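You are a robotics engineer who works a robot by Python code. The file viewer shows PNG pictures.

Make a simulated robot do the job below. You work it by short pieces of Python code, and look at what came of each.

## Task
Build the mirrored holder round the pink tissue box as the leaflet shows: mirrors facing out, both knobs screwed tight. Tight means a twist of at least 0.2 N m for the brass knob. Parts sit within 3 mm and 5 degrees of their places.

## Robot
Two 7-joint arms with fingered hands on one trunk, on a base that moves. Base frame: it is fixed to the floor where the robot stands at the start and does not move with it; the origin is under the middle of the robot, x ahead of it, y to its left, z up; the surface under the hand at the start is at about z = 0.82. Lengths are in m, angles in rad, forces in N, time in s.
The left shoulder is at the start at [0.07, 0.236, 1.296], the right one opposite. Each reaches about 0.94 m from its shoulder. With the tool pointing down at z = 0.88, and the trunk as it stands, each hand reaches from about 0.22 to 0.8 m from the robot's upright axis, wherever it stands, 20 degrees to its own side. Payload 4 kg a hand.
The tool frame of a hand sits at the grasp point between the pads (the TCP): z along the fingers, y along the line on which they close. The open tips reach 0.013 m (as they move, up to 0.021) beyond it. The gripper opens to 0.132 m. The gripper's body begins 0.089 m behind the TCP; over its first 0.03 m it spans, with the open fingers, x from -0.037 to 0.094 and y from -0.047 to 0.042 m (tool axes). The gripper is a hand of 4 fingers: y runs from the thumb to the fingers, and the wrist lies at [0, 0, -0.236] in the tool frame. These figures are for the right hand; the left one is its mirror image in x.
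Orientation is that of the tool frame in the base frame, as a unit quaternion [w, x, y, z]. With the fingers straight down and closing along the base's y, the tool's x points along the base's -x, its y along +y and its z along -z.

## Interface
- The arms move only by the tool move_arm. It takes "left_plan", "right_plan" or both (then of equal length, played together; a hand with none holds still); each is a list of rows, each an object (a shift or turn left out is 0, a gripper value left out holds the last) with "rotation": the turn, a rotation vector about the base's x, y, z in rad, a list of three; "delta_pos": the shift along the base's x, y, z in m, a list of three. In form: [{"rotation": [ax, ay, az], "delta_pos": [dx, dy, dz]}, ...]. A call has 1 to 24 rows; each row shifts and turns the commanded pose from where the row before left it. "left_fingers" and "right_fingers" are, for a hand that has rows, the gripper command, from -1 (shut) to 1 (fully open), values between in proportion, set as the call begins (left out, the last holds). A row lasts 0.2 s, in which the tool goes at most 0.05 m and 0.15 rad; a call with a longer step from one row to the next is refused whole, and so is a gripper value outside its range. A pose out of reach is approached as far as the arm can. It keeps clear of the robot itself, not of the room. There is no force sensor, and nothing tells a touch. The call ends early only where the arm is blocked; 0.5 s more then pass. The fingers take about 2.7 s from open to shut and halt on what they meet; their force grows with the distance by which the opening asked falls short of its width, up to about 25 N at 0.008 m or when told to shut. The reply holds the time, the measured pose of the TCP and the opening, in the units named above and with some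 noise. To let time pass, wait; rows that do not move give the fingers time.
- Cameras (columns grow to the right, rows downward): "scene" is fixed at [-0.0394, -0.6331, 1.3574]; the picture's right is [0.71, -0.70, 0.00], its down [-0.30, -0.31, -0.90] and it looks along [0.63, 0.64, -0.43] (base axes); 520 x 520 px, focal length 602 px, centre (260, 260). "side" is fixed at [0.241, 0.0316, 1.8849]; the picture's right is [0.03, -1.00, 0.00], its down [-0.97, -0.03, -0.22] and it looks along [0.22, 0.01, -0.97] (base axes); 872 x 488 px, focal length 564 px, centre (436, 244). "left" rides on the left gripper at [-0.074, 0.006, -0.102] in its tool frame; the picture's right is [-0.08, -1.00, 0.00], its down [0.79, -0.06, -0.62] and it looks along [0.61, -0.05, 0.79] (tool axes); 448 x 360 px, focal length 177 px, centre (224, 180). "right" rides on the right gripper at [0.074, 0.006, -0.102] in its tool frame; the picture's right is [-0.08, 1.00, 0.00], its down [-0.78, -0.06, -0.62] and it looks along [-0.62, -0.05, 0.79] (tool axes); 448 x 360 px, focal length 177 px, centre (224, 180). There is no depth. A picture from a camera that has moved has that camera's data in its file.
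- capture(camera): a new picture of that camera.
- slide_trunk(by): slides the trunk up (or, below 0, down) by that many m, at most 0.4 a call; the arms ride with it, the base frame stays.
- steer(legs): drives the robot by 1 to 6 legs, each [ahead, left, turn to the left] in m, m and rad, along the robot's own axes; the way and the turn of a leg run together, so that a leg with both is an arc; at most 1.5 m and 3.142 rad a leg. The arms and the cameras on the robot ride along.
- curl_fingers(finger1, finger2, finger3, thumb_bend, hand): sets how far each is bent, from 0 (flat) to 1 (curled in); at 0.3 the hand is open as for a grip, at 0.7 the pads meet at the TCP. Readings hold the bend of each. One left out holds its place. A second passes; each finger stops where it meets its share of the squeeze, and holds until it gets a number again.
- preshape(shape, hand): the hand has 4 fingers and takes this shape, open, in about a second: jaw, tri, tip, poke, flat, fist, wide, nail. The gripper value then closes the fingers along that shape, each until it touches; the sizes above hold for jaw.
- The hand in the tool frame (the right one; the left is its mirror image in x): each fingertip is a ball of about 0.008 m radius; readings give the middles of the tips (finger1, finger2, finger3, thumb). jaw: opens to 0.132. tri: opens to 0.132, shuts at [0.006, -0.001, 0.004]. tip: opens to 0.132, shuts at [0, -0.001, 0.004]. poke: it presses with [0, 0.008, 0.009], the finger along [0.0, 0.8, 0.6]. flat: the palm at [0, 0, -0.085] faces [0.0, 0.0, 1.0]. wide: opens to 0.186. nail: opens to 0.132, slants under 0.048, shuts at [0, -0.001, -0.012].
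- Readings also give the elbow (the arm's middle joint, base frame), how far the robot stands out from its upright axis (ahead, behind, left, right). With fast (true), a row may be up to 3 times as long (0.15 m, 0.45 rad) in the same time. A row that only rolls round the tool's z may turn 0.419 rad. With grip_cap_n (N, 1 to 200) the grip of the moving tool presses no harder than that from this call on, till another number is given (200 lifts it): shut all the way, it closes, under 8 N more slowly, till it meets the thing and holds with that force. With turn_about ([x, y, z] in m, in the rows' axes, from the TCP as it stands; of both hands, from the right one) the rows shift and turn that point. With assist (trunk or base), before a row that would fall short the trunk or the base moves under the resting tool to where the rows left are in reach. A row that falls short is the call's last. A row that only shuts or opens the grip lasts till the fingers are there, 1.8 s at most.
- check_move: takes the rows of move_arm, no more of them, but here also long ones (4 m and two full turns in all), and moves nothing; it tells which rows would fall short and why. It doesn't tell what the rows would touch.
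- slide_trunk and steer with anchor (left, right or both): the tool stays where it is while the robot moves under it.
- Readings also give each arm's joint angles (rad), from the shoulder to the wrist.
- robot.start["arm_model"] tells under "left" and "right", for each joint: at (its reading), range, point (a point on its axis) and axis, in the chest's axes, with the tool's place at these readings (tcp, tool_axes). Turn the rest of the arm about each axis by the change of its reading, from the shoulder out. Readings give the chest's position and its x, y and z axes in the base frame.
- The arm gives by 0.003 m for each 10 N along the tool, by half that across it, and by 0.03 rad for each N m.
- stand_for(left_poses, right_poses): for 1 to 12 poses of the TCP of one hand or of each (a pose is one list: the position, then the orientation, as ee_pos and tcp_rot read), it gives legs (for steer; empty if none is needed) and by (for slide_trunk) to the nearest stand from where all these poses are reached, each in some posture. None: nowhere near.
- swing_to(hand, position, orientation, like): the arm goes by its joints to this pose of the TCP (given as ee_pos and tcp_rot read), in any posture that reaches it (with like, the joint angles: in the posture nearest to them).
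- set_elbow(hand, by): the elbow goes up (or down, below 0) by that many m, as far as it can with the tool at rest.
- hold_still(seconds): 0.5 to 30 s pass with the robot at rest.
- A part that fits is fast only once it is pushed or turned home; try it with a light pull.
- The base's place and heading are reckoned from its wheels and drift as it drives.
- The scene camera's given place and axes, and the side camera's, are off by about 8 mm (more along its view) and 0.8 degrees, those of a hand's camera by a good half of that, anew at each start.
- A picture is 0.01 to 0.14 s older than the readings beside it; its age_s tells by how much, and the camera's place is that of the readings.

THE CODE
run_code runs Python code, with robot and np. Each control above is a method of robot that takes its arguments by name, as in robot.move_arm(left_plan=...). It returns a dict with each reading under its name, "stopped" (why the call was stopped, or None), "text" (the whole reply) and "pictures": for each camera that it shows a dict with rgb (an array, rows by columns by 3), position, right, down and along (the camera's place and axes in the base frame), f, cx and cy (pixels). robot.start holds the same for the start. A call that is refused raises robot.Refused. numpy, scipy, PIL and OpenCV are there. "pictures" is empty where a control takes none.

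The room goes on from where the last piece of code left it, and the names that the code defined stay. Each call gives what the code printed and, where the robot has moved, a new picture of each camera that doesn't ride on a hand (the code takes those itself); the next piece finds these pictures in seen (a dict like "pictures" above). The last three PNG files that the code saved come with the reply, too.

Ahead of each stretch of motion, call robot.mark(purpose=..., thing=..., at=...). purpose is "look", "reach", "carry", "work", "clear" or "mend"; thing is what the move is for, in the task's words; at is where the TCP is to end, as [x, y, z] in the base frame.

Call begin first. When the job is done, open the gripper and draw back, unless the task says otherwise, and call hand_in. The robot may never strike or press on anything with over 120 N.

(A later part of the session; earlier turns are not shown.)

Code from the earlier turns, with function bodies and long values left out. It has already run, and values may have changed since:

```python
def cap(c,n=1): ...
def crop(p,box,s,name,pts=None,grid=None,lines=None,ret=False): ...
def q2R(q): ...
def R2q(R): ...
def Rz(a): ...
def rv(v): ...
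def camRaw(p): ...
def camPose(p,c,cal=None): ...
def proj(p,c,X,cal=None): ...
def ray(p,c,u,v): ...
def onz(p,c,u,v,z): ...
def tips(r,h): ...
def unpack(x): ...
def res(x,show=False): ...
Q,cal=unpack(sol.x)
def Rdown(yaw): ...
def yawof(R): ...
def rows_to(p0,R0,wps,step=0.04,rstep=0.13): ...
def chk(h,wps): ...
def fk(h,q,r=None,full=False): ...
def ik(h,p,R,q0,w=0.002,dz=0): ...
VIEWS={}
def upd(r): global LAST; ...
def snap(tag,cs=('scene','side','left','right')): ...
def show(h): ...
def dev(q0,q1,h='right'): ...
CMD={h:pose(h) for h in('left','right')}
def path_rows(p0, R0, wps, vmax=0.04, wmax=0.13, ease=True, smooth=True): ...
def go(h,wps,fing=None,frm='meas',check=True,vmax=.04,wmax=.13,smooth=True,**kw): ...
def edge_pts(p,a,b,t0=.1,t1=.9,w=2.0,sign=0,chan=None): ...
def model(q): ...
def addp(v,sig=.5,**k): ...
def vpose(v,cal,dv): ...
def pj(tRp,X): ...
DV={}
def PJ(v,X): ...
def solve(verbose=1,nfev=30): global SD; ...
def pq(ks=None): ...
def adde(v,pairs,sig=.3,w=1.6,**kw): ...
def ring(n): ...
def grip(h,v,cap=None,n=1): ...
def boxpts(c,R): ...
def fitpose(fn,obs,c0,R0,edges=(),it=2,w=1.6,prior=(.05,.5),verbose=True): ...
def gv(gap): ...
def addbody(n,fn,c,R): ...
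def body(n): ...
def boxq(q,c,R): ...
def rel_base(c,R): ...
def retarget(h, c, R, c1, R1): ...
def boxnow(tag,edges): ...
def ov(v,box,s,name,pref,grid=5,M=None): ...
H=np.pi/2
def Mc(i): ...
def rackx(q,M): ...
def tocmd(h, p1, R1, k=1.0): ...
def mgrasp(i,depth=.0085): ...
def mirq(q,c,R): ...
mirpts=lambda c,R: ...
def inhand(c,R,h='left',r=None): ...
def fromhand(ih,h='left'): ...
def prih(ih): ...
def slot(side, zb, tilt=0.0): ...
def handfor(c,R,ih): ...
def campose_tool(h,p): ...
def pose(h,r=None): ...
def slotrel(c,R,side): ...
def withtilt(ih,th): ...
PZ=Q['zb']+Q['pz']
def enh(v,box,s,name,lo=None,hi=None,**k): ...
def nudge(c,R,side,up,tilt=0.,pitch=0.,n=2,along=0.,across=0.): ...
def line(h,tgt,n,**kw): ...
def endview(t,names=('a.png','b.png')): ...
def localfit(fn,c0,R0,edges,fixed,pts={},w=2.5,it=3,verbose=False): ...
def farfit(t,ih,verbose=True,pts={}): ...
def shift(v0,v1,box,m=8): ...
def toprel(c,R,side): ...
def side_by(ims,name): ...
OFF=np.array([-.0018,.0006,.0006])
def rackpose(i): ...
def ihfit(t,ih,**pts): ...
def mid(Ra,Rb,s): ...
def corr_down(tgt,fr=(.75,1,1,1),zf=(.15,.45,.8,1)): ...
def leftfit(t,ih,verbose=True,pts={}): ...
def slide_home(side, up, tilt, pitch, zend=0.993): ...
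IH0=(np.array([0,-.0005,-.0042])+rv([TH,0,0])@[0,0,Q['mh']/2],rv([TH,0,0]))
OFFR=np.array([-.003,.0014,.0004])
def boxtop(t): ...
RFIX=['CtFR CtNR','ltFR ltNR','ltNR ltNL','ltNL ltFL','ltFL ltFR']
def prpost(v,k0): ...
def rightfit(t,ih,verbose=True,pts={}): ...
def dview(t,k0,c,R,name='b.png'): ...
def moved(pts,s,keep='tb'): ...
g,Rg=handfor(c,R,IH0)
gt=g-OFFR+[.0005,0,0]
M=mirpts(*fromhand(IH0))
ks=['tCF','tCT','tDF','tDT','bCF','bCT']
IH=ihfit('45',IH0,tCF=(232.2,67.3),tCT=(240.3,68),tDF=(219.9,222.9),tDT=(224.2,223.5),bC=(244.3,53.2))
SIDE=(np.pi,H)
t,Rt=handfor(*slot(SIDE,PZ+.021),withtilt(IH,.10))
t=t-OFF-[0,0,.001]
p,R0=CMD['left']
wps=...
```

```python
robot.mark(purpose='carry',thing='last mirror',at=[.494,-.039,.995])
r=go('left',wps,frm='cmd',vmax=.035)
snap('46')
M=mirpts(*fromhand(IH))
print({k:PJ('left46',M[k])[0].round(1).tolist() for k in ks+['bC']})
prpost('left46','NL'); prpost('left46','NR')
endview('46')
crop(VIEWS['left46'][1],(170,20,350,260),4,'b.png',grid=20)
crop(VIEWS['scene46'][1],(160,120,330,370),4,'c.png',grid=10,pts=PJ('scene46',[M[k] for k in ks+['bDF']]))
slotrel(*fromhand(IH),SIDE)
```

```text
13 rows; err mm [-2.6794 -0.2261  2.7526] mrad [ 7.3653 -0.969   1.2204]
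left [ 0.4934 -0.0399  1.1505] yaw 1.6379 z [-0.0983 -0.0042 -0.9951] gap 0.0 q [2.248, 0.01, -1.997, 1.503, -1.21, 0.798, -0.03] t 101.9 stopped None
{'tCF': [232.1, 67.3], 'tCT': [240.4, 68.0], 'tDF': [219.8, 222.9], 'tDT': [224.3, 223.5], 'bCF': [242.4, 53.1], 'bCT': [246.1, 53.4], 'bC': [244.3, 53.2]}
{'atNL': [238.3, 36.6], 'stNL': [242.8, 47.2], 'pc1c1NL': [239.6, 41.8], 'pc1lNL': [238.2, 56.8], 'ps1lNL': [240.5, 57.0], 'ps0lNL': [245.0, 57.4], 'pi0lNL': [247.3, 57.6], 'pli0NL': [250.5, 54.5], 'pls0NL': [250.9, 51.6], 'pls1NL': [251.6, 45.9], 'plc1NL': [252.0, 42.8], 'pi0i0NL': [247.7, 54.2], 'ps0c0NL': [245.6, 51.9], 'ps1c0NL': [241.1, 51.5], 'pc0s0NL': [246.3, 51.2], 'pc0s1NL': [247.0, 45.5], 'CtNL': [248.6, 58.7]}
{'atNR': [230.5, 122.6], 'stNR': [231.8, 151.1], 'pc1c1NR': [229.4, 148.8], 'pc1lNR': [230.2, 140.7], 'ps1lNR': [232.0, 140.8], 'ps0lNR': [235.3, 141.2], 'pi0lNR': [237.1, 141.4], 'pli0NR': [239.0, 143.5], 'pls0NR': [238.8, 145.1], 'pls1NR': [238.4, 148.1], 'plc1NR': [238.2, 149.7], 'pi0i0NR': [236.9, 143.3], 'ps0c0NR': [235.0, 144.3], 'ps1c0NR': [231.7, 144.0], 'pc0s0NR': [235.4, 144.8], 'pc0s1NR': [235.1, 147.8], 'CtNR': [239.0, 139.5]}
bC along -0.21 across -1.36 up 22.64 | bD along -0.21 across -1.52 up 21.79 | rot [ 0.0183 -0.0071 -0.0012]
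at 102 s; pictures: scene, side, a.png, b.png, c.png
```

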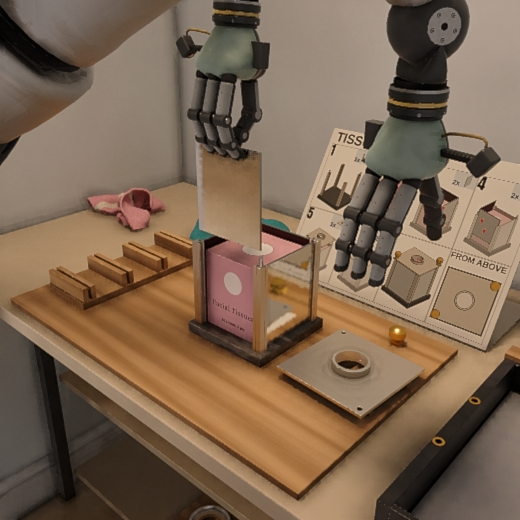

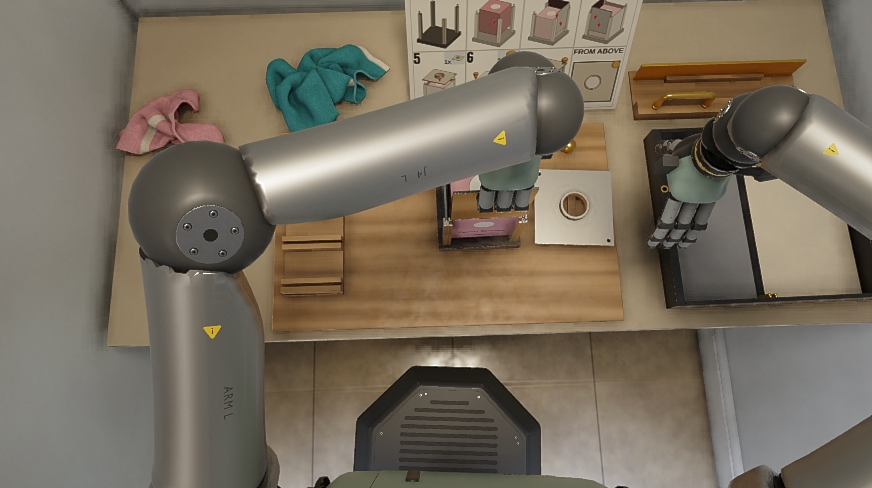

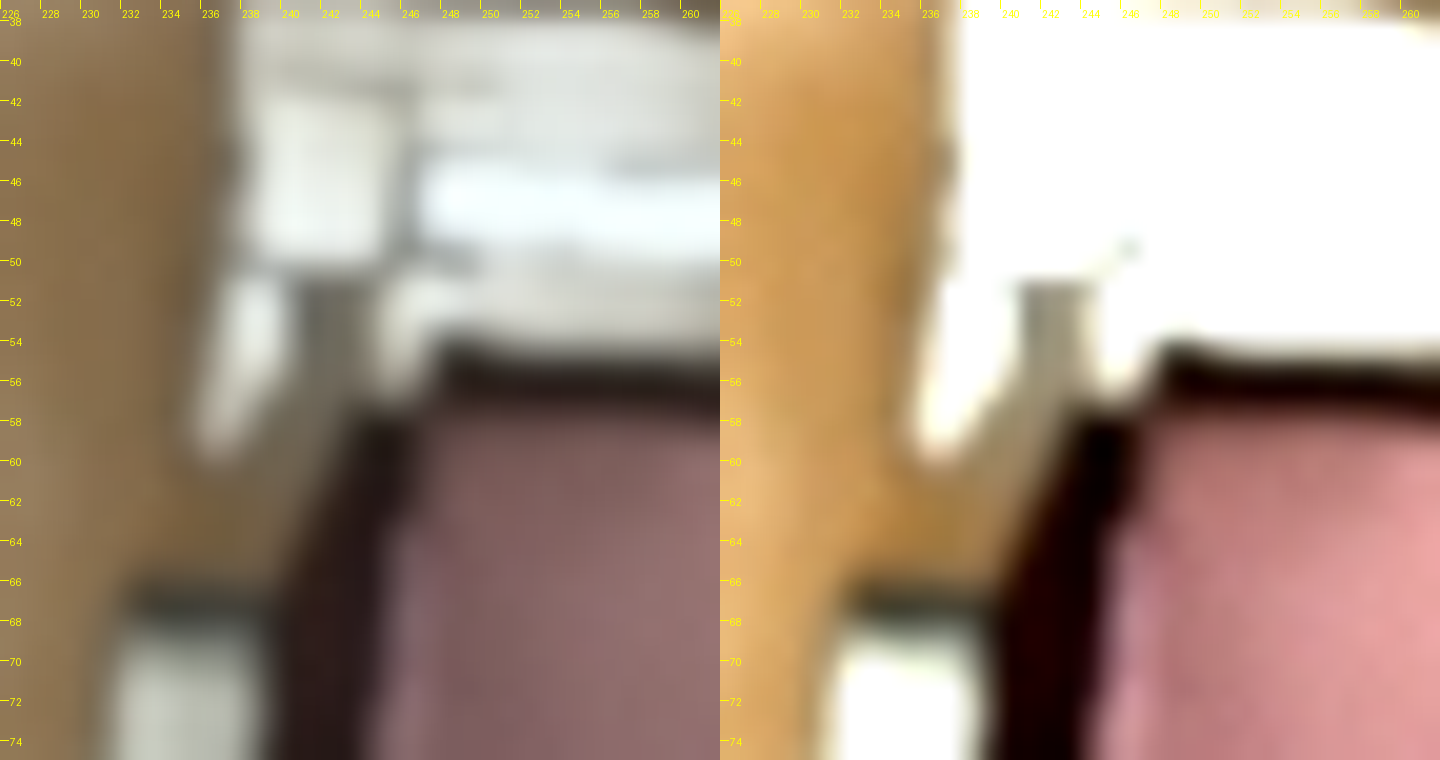

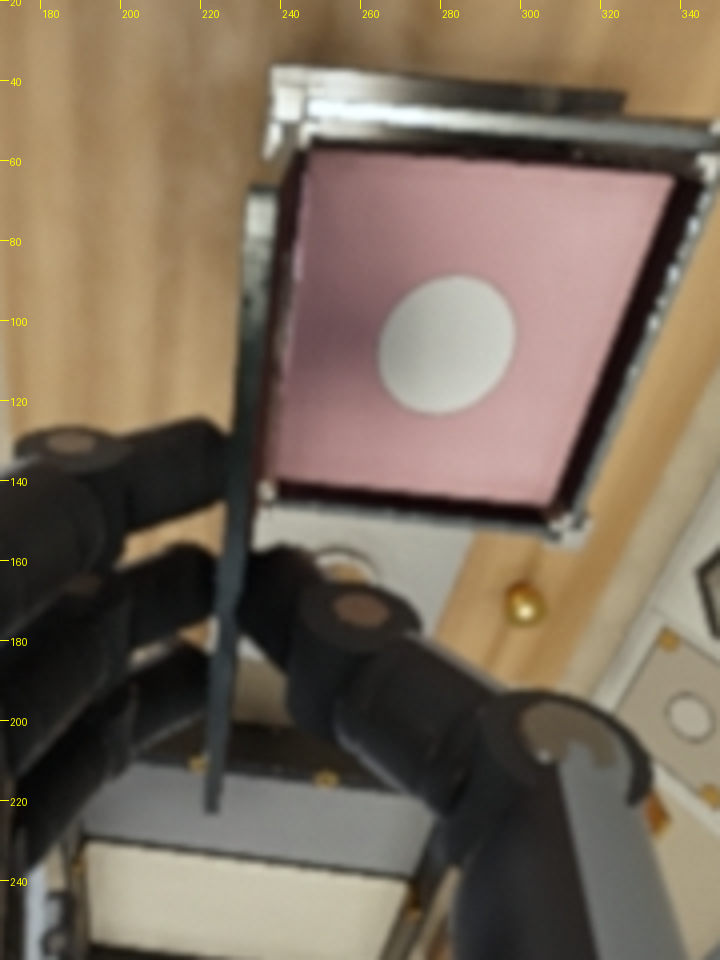

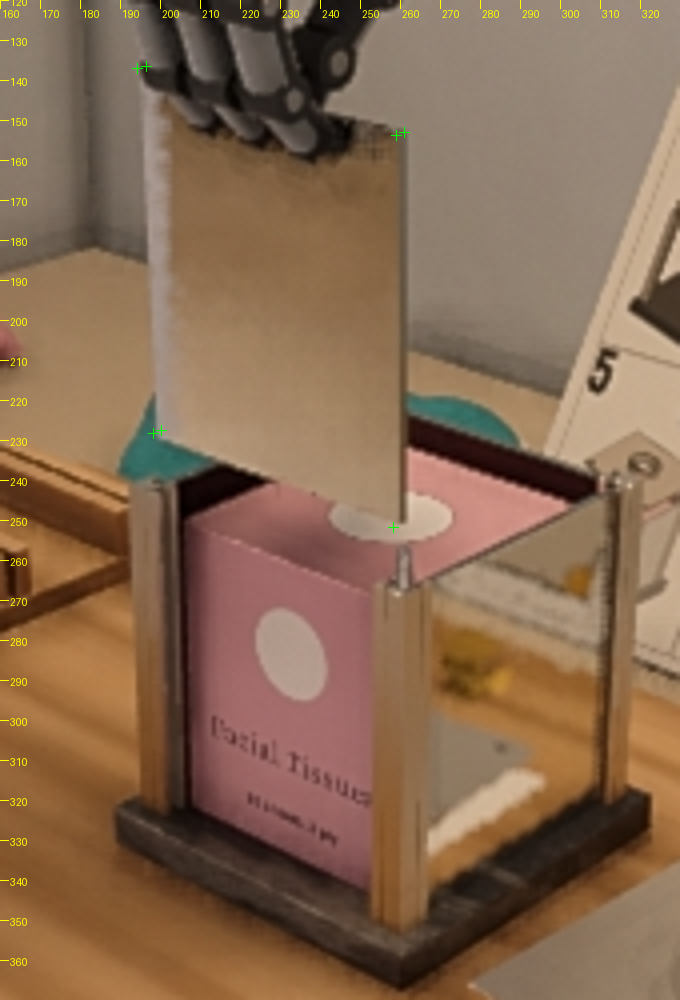

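```python
M=mirpts(*fromhand(IH)); MM=model(Q)
k8=['tCF','tCT','tDF','tDT','bCF','bCT','bDF','bDT']
print({k:PJ('right46',M[k])[0].round(1).tolist() for k in k8})
print({k:PJ('side46',M[k])[0].round(1).tolist() for k in k8})
crop(VIEWS['right46'][1],(160,170,300,360),5,'a.png',grid=10,pts=PJ('right46',[M[k] for k in k8]))
crop(VIEWS['side46'][1],(425,165,555,260),8,'b.png',grid=10,pts=PJ('side46',[M[k] for k in k8]))
crop(VIEWS['scene46'][1],(185,205,285,285),10,'c.png',grid=5,pts=PJ('scene46',[M[k] for k in k8]+[MM['stNR'],MM['pc1c1NR'],MM['pc1c1NL']]))
print(RFIX)
```

```text
{'tCF': [265.4, 378.3], 'tCT': [262.6, 378.4], 'tDF': [263.3, 366.1], 'tDT': [259.4, 366.3], 'bCF': [252.1, 278.4], 'bCT': [250.2, 278.5], 'bDF': [247.6, 246.1], 'bDT': [245.1, 246.4]}
{'tCF': [452.6, 194.1], 'tCT': [452.4, 191.3], 'tDF': [539.1, 190.4], 'tDT': [538.8, 187.6], 'bCF': [449.5, 219.4], 'bCT': [449.4, 217.0], 'bDF': [523.3, 216.2], 'bDT': [523.1, 213.8]}
['CtFR CtNR', 'ltFR ltNR', 'ltNR ltNL', 'ltNL ltFL', 'ltFL ltFR']
at 102 s; pictures: a.png, b.png, c.png
```

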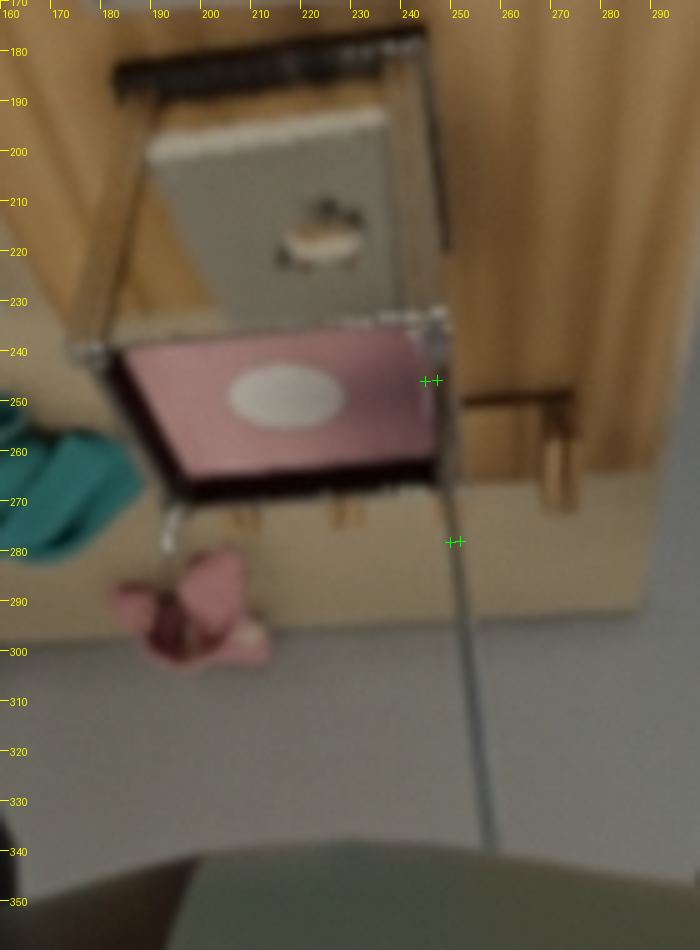

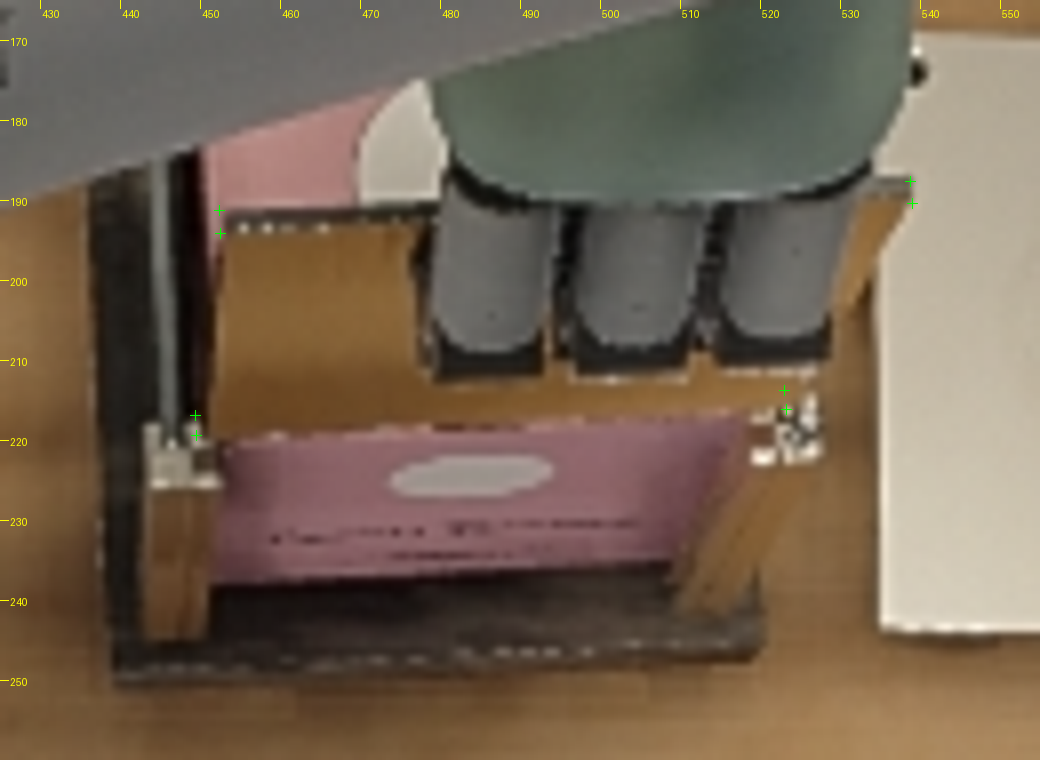

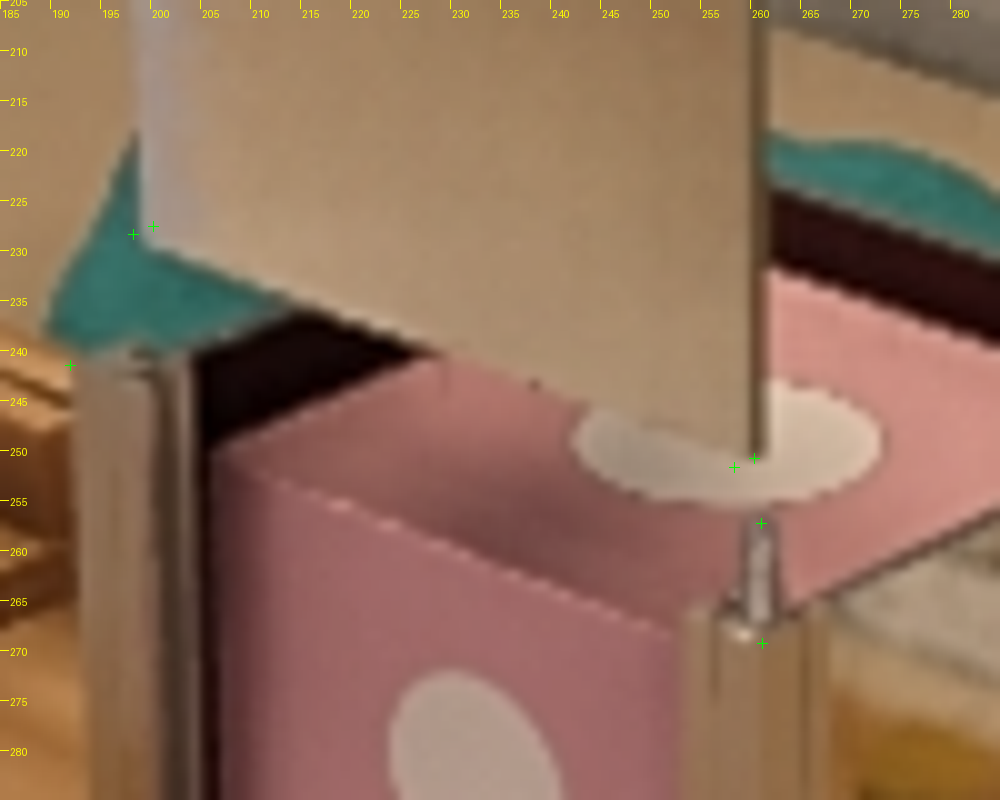

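```python
def nearfit(t,ih,verbose=True,pts={}):
    return localfit(mirpts,*fromhand(ih),{'left'+t:['tCF tDF .02 .2','tCT tDT .02 .15','tCF tCT .2 .8','tCF tDF .75 .95','tCT tDT .75 .95','bCT tCT .35 .9'],
      'scene'+t:['tCF bCF .15 .95','bCF bDF .04 .4','tDT bDT .1 .9 ','tDT tCT .03 .15'],
      'side'+t:['bCF bDF .1 .85','tCT tDT .04 .25','tDF bDF .1 .45'],
      'right'+t:['tDF bDF .2 .5','tDT bDT .2 .5']},
     {'left'+t:['atNL atFL .1 .9','CtNL CtFL .1 .9','CtNR CtFR .1 .9'],'right'+t:RFIX},verbose=verbose,pts=pts)
P46={'left46':{'pc1c1NL':(239.0,41.8,.5),'pi0i0NL':(247.8,54.2,.5),'ps0lNL':(244.6,57.2,.5),'tCF':(232.2,66.5),'tCT':(240.3,67.2),'tDF':(219.9,222.9,.7),'tDT':(224.2,223.5,.7)}}
c,R=nearfit('46',IH,pts=P46); slotrel(c,R,SIDE); toprel(c,R,SIDE); print(DV['left46'],DV['right46']); prih(inhand(c,R))
print(PJ('left46',[mirpts(c,R)[k] for k in('bCF','bCT')]))
```

```text
left46 {'pc1c1NL': [0.2, -0.9], 'pi0i0NL': [-0.4, -0.8], 'ps0lNL': [0.0, -0.6], 'tCF': [-0.6, -0.1], 'tCT': [-0.5, -0.1], 'tDF': [0.2, 0.5], 'tDT': [0.4, 0.5]}
   left46 tCF tDF [-0.8  0.1]
   left46 tCT tDT [0.3 0.5]
   left46 tCF tDF [ 0.4 -0.1 -1.1]
   left46 tCT tDT [0.]
   left46 bCT tCT [0.2 0.3]
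   scene46 tCF bCF [-0.2 -0.2 -0.1 -0.2 -0.  -0.1]
   scene46 bCF bDF [-0.3 -0. ]
   scene46 tDT bDT [-0.1 -0.1 -0.1 -0.1  0.1]
   scene46 tDT tCT [0.  0.1]
   side46 bCF bDF [-0.1  0.   0.9 -0.2 -0.3]
   side46 tCT tDT [0.  0.2]
   side46 tDF bDF [ 0.4 -1.1]
   right46 tDF bDF [-0.1 -0.3 -0.2]
   right46 tDT bDT [0.2 0.2 0.2]
   left46 atNL atFL [ 0.2  0.5 -0.9 -0.3 -0.3 -0.2]
   left46 CtNL CtFL [-0.7 -0.8 -0.8 -0.9 -0.9 -0.8]
   left46 CtNR CtFR [0.8 0.9 0.9 1.  1. ]
   right46 ltFR ltNR [-0.1 -0.  -0.1 -0.  -0.  -0. ]
   right46 ltNR ltNL [-0.1 -0.1 -0.3 -0.2 -0.1]
   right46 ltNL ltFL [-0.2 -0.3 -0.2 -0.2 -0.2]
   right46 ltFL ltFR [ 0.  -0.   0.  -0.1 -0.1]
bC along 2.35 across -0.95 up 21.47 | bD along 2.34 across -1.62 up 22.47 | rot [ 0.014   0.0083 -0.0056]
tC along 1.20 across 0.98 up 159.43 | tD along 1.20 across 0.32 up 160.43
[ 0.0005 -0.0006 -0.     -0.0004  0.0002 -0.0017] [ 0.0006 -0.0005 -0.0007 -0.0017 -0.0007 -0.0005]
in hand: top mid [-2.0756 -0.9519 -2.4847] rot [ 0.1125  0.0113 -0.0121]
[[241.3767  54.9911]
 [245.0272  55.2789]]
at 102 s; pictures: none, as the robot has not moved
```

```python
IH=inhand(c,R)
r=corr_down(nudge(c,R,SIDE,.0055,tilt=.008,pitch=.002))
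snap('47')
M=mirpts(*fromhand(IH))
print({k:PJ('left47',M[k])[0].round(1).tolist() for k in ks+['bC']})
prpost('left47','NL')
endview('47')
crop(VIEWS['side47'][1],(435,175,545,235),10,'b.png',grid=5,pts=PJ('side47',[M[k] for k in k8]))
crop(VIEWS['scene47'][1],(185,220,285,285),10,'c.png',grid=5,pts=PJ('scene47',[M[k] for k in k8]+[MM['stNR'],MM['pc1c1NR'],MM['pc1c1NL']]))
slotrel(*fromhand(IH),SIDE)
```

```text
move mm [ -0.5907   1.4568 -16.4647] mrad [ 5.9111  6.4264 -5.5861]
left [ 0.4951 -0.0369  1.1336] yaw 1.631 z [-0.1076 -0.0022 -0.9942] gap 0.0 q [2.217, 0.016, -2.002, 1.517, -1.196, 0.77, -0.028] t 103.5 stopped None
{'tCF': [232.6, 68.1], 'tCT': [240.7, 68.8], 'tDF': [220.5, 223.9], 'tDT': [224.9, 224.5], 'bCF': [241.8, 55.8], 'bCT': [245.4, 56.1], 'bC': [243.6, 56.0]}
{'atNL': [237.8, 39.0], 'stNL': [241.1, 51.1], 'pc1c1NL': [237.9, 45.3], 'pc1lNL': [236.5, 61.0], 'ps1lNL': [239.0, 61.2], 'ps0lNL': [243.7, 61.6], 'pi0lNL': [246.2, 61.8], 'pli0NL': [249.5, 58.5], 'pls0NL': [249.9, 55.5], 'pls1NL': [250.6, 49.5], 'plc1NL': [251.0, 46.3], 'pi0i0NL': [246.6, 58.3], 'ps0c0NL': [244.3, 55.8], 'ps1c0NL': [239.5, 55.5], 'pc0s0NL': [245.1, 55.1], 'pc0s1NL': [245.7, 49.1], 'CtNL': [247.7, 62.7]}
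bC along -0.82 across -1.97 up 4.68 | bD along -0.83 across -1.79 up 5.43 | rot [0.0047 0.0063 0.0015]
at 104 s; pictures: scene, side, a.png, b.png, c.png
```

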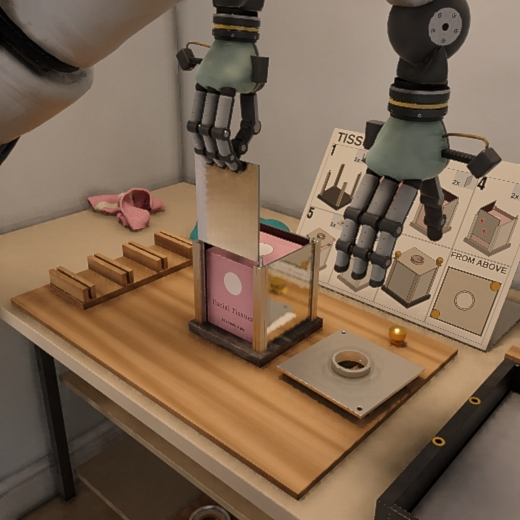

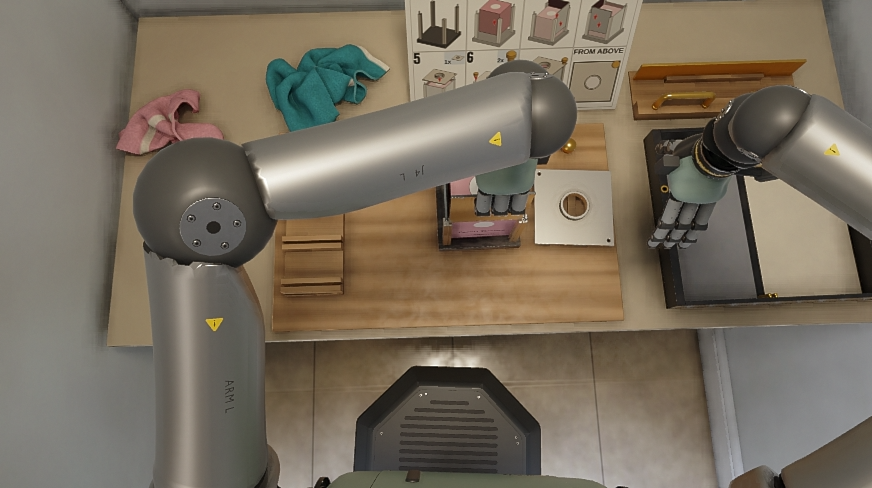

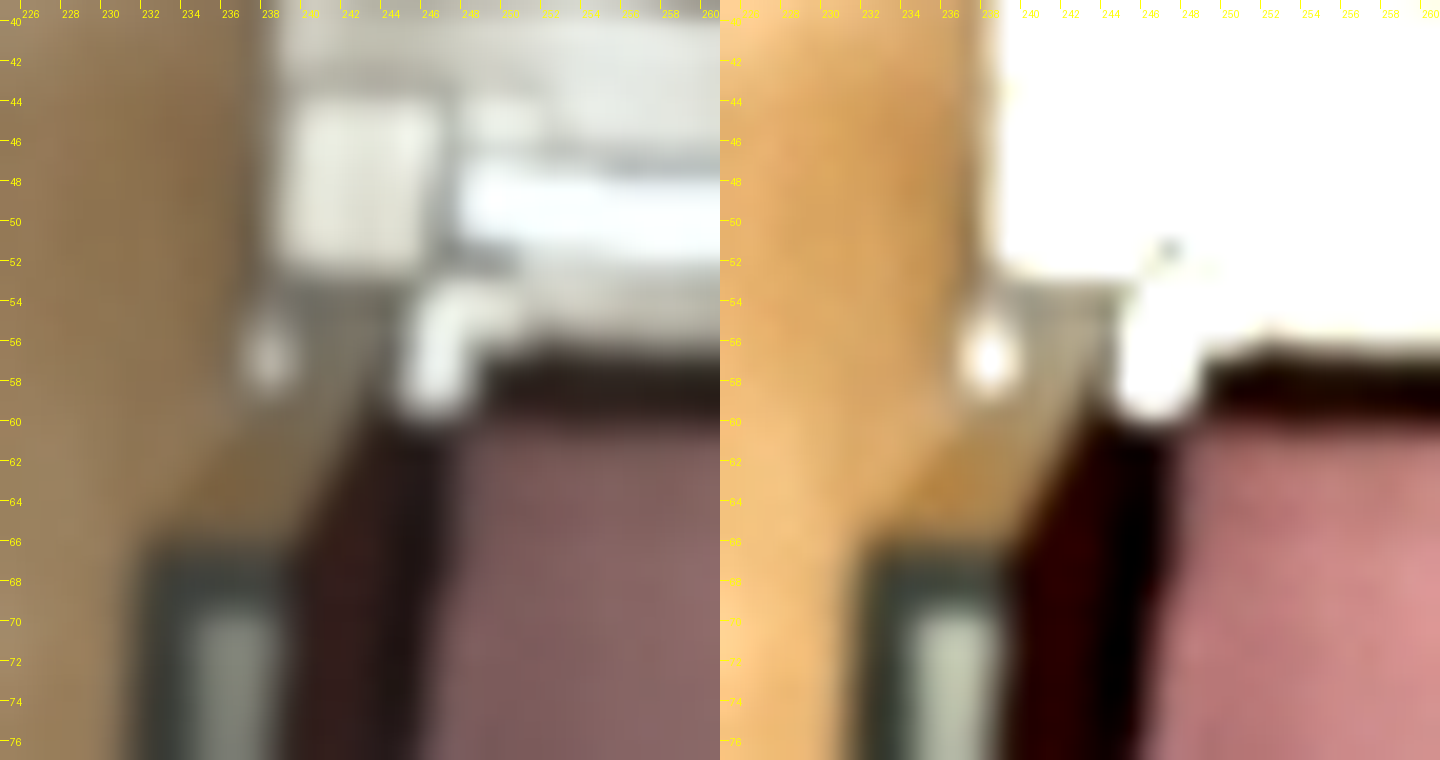

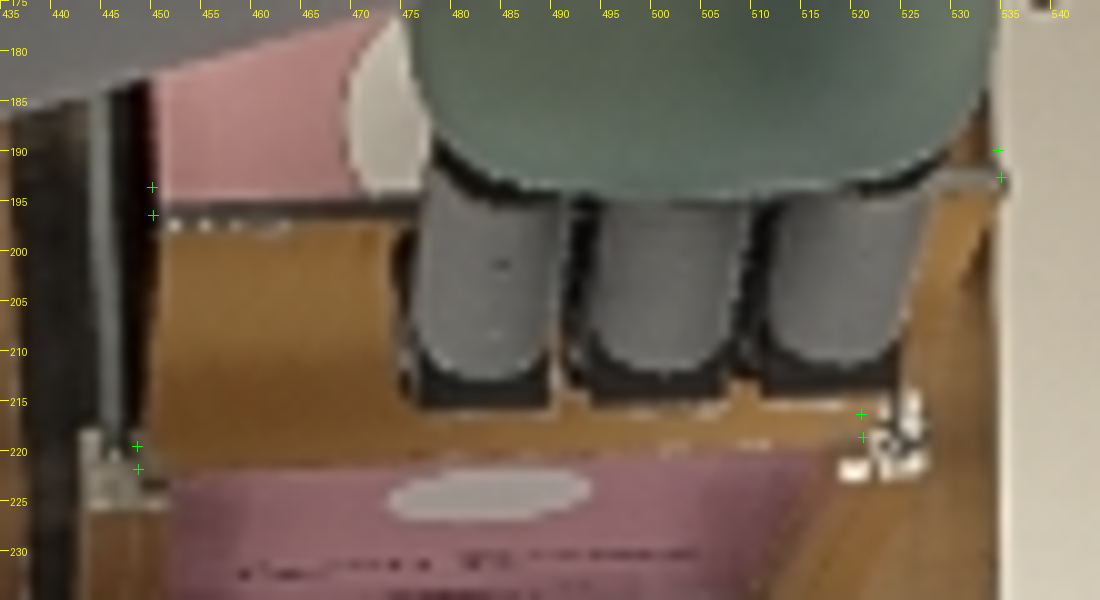

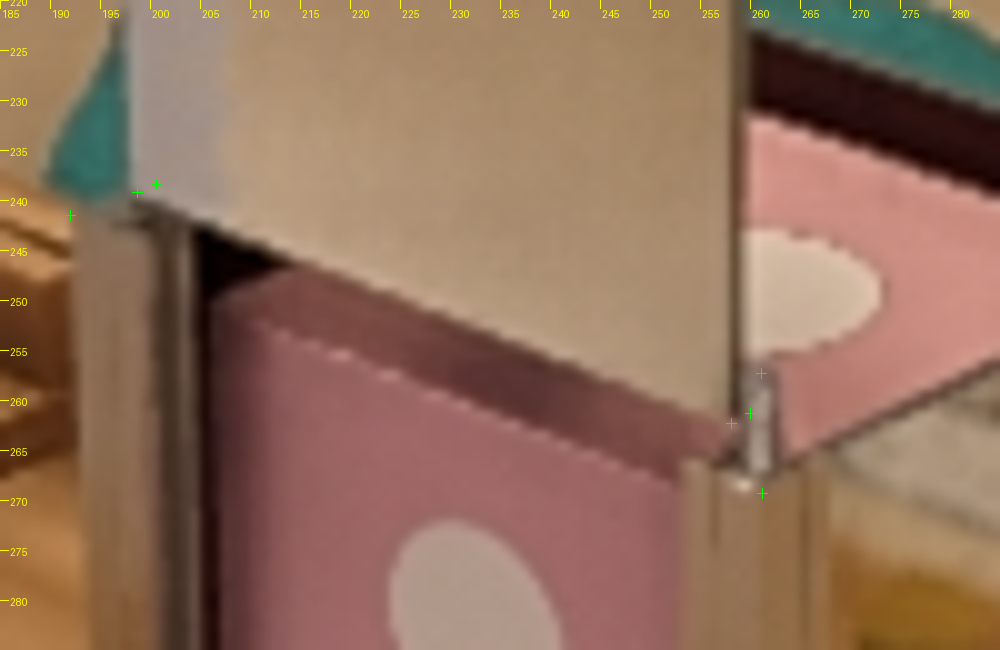

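```python
P47={'left47':{'pc1c1NL':(239.4,43.6,.5),'pi0i0NL':(248.4,56.3,.5),'ps0lNL':(245.1,59.8,.5),'ps1c0NL':(240.7,53.3,.6),'tCF':(232.2,66.3),'tCT':(240.2,67.0),'tDF':(219.9,222.9,.7),'tDT':(224.2,223.5,.7)}}
c,R=nearfit('47',IH,pts=P47); slotrel(c,R,SIDE); toprel(c,R,SIDE); print(DV['left47'],DV['right47']); prih(inhand(c,R))
M=mirpts(c,R); print(PJ('left47',[M[k] for k in('bCF','bCT','bDT','bDF')])); prpost('left47','NR')
side_by([crop(VIEWS['left47'][1],(222,130,252,160),24,None,grid=2,pts=PJ('left47',[MM[k+'NR'] for k in('pli0','pls0','pi0l','ps0l','pc0s0')]+[M['bDT']]),ret=True),crop(VIEWS['left47'][1],(208,203,238,233),24,None,grid=2,pts=PJ('left47',[M['tDT'],M['tDF']]),ret=True)],'a.png')
crop(VIEWS['right47'][1],(225,220,275,300),12,'b.png',grid=5,pts=PJ('right47',[M[k] for k in ('bDF','bDT')]+[MM['stNR'],MM['sbNR'],MM['pc1c1NR']]))
```

```text
left47 {'pc1c1NL': [-0.0, -0.7], 'pi0i0NL': [-0.3, -0.2], 'ps0lNL': [0.1, -0.3], 'ps1c0NL': [0.3, -0.0], 'tCF': [-0.5, -0.5], 'tCT': [-0.3, -0.4], 'tDF': [0.0, 0.3], 'tDT': [0.2, 0.3]}
   left47 tCF tDF [-0.3 -0.2]
   left47 tCT tDT [0.5 0.4]
   left47 tCF tCT [-0.2 -0.2]
   left47 tCF tDF [ 0.1 -0.1  0.2]
   left47 tCT tDT [ 0.2 -0.6]
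   left47 bCT tCT [0.3 0.1]
   scene47 tCF bCF [ 0.1 -0.1  0.1 -0.1 -0.3 -0.1]
   scene47 bCF bDF [-0.1 -0.2]
   scene47 tDT bDT [ 0.  -0.  -0.1  0.1]
   scene47 tDT tCT [0.1 0.1]
   side47 bCF bDF [-0.4 -0.2  0.4  0.5]
   side47 tCT tDT [0.4 0.6]
   side47 tDF bDF [-0.]
   right47 tDF bDF [-0.2 -0.2 -0.3]
   right47 tDT bDT [0.2 0.2 0.1]
   left47 atNL atFL [ 0.3  0.6 -0.8 -0.3 -0.2 -0.3]
   left47 CtNL CtFL [-0.8 -1.  -0.9 -0.9 -0.9 -0.9]
   left47 CtNR CtFR [0.6 0.7 0.8 0.8 0.9]
   right47 ltFR ltNR [-0.3 -0.3 -0.2 -0.2 -0.2 -0.2]
   right47 ltNR ltNL [-0.2 -0.  -0.2 -0.2 -0. ]
   right47 ltNL ltFL [-0.2 -0.2 -0.2 -0.2 -0.2]
   right47 ltFL ltFR [0.1 0.  0.1 0.  0. ]
bC along -0.15 across -0.24 up 4.89 | bD along -0.15 across 0.17 up 5.36 | rot [0.0061 0.004  0.0034]
tC along -0.69 across 0.60 up 142.86 | tD along -0.70 across 1.01 up 143.33
[-0.0014 -0.0021 -0.0002 -0.0014 -0.0001 -0.0015] [ 0.0005  0.0009 -0.      0.0008 -0.002   0.0004]
in hand: top mid [-1.0426  1.064  -2.3425] rot [ 0.1139  0.0088 -0.0103]
[[241.6463  54.1986]
 [245.3113  54.4965]
 [234.6205 151.0775]
 [231.9606 150.7838]]
{'atNR': [231.2, 126.0], 'stNR': [231.9, 157.3], 'pc1c1NR': [229.5, 154.6], 'pc1lNR': [230.3, 146.3], 'ps1lNR': [232.1, 146.5], 'ps0lNR': [235.7, 146.8], 'pi0lNR': [237.5, 147.0], 'pli0NR': [239.5, 149.2], 'pls0NR': [239.3, 150.9], 'pls1NR': [238.9, 153.9], 'plc1NR': [238.7, 155.5], 'pi0i0NR': [237.3, 149.0], 'ps0c0NR': [235.3, 150.0], 'ps1c0NR': [231.8, 149.6], 'pc0s0NR': [235.8, 150.5], 'pc0s1NR': [235.4, 153.6], 'CtNR': [239.6, 144.8]}
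at 104 s; pictures: a.png, b.png
```

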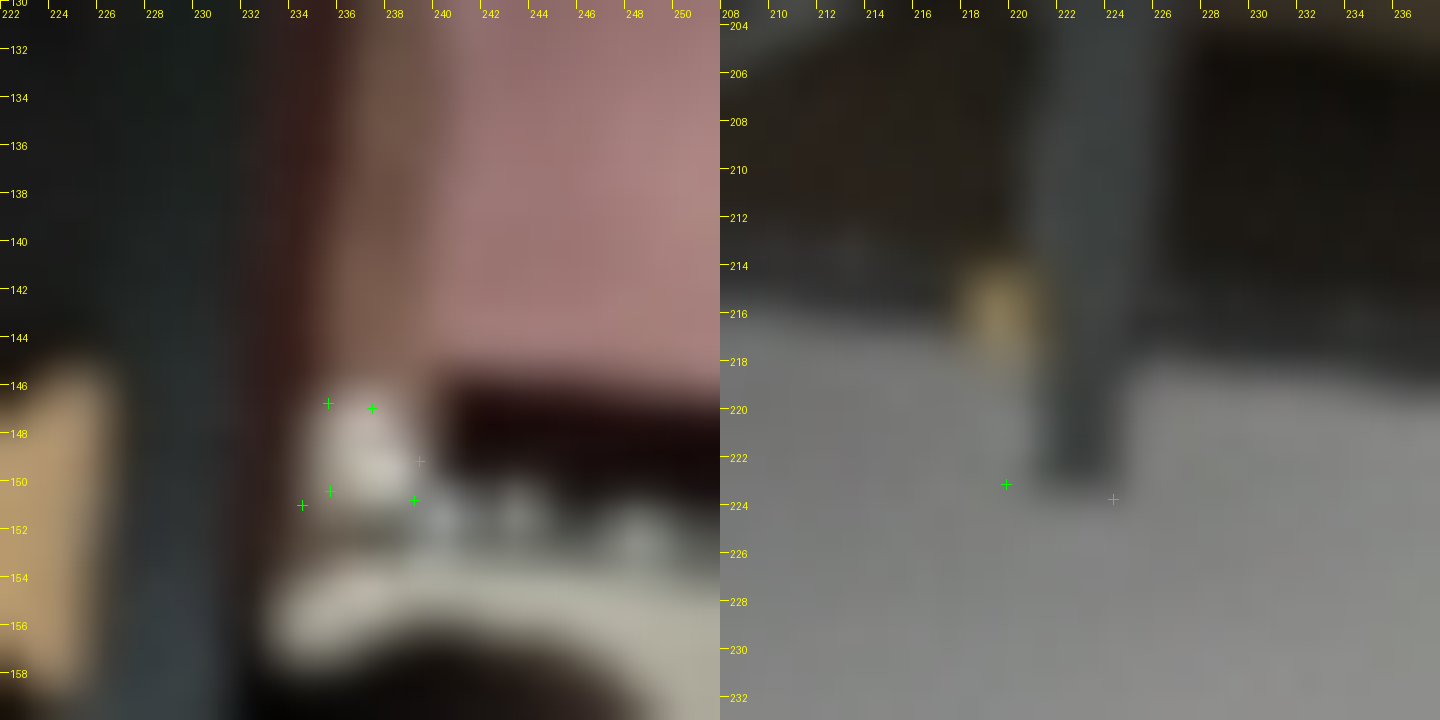

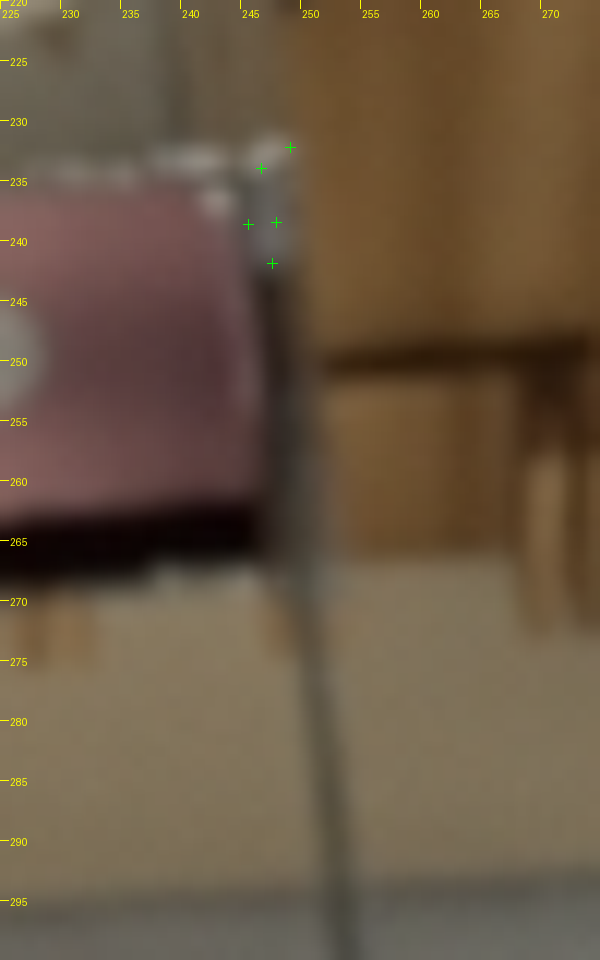

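```python
IH=inhand(c,R)
p,R0=CMD['left']
r=line('left',(p+[0,0,-.0095],R0),4)
snap('48')
endview('48')
crop(VIEWS['scene48'][1],(185,220,285,285),10,'c.png',grid=5)
P48={'left48':{'tCF':(232.2,66.3),'tCT':(240.2,67.0),'tDF':(220.3,222.9,.7),'tDT':(224.6,223.5,.7)}}
c,R=nearfit('48',IH,pts=P48,verbose=False); slotrel(c,R,SIDE); toprel(c,R,SIDE); prih(inhand(c,R))
```

```text
move mm [ 0.   0.  -9.5] mrad [0. 0. 0.]
left [ 0.4955 -0.037   1.1233] yaw 1.6323 z [-0.1084 -0.0011 -0.9941] gap 0.0 q [2.199, 0.016, -2.004, 1.524, -1.189, 0.75, -0.019] t 104.8 stopped None
bC along -0.86 across 0.11 up -3.34 | bD along -0.86 across -0.01 up -3.49 | rot [ 0.0059 -0.0012 -0.0009]
tC along -0.69 across 0.92 up 134.63 | tD along -0.69 across 0.81 up 134.48
in hand: top mid [-1.2525  1.7097 -4.0299] rot [ 0.1144  0.0051 -0.0136]
at 105 s; pictures: scene, side, a.png, c.png
```

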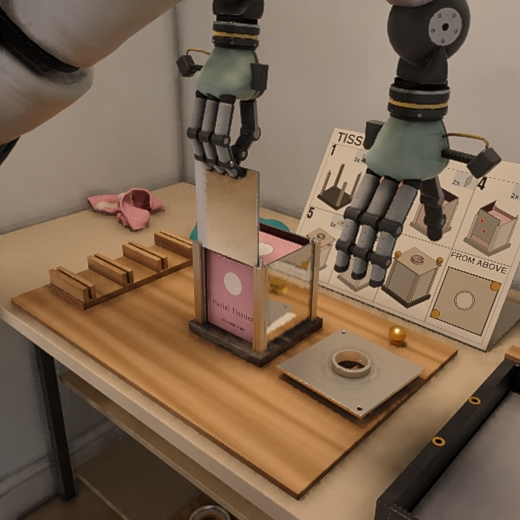

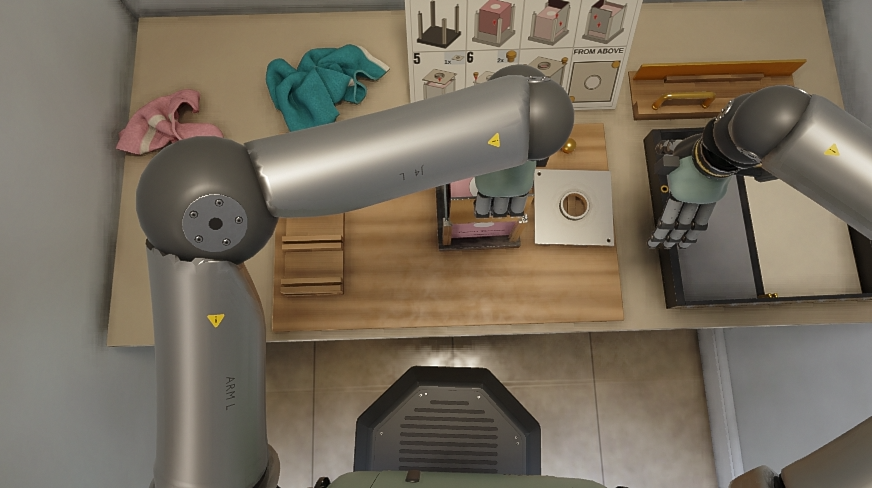

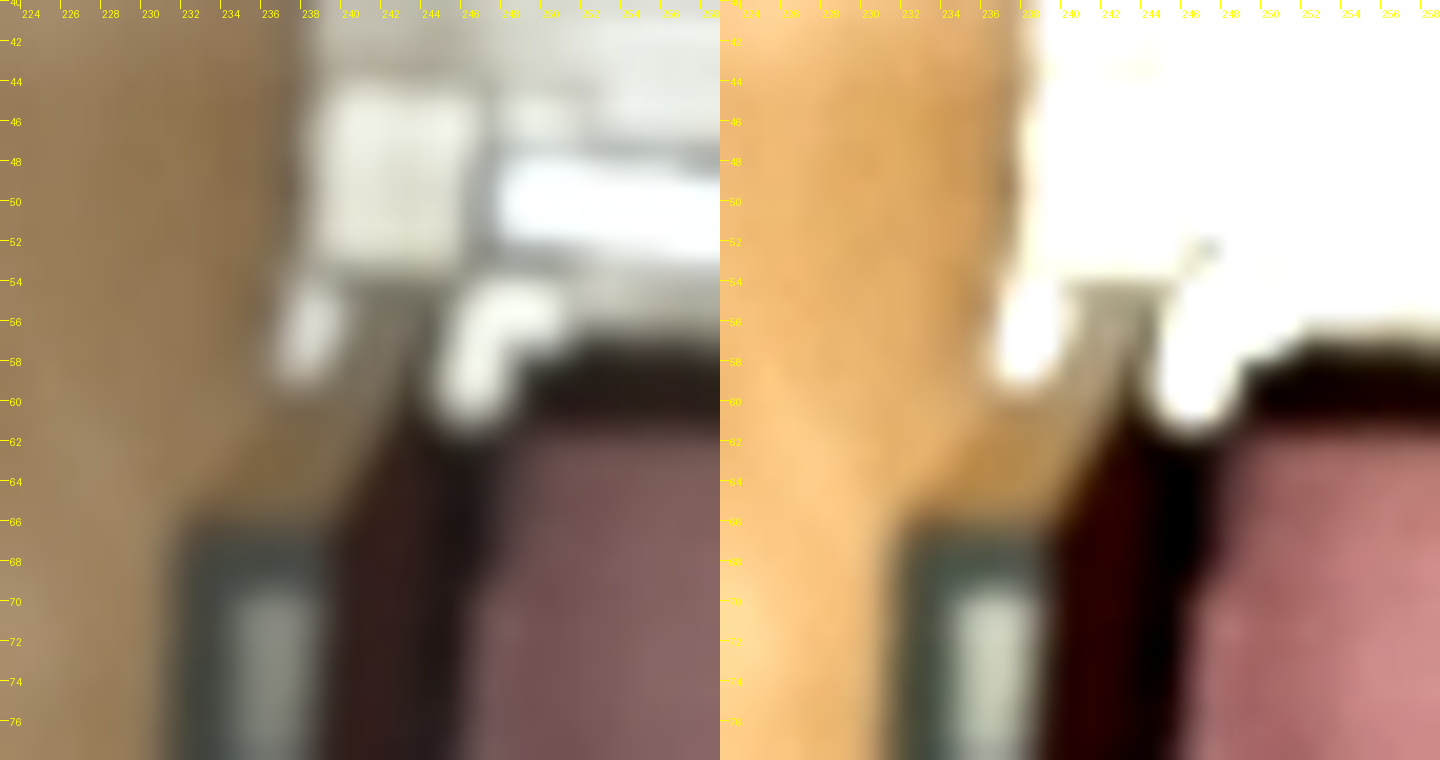

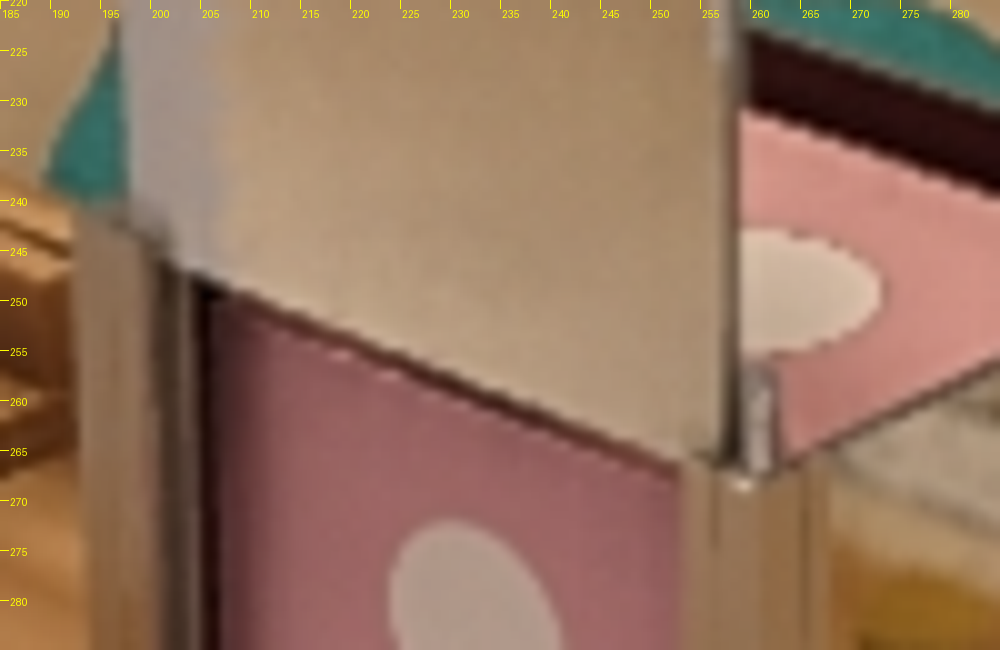

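```python
slide_home(SIDE,-.004,.005,.002,zend=.9940)
snap('49')
crop(VIEWS['scene49'][1],(160,170,340,370),5,'a.png',grid=10)
crop(VIEWS['left49'][1],(150,20,420,280),4,'b.png',grid=20)
```

```text
left [ 0.4928 -0.0386  0.9931] yaw 1.6287 z [-0.1113 -0.0013 -0.9938] gap 0.0 q [1.969, -0.005, -2.089, 1.546, -1.058, 0.517, 0.042] t 107.4 stopped None
[ 0.0007 -0.0002 -0.    ] [0.0016 0.0051 0.    ] -0.12994221471004774
at 107 s; pictures: scene, side, a.png, b.png
```

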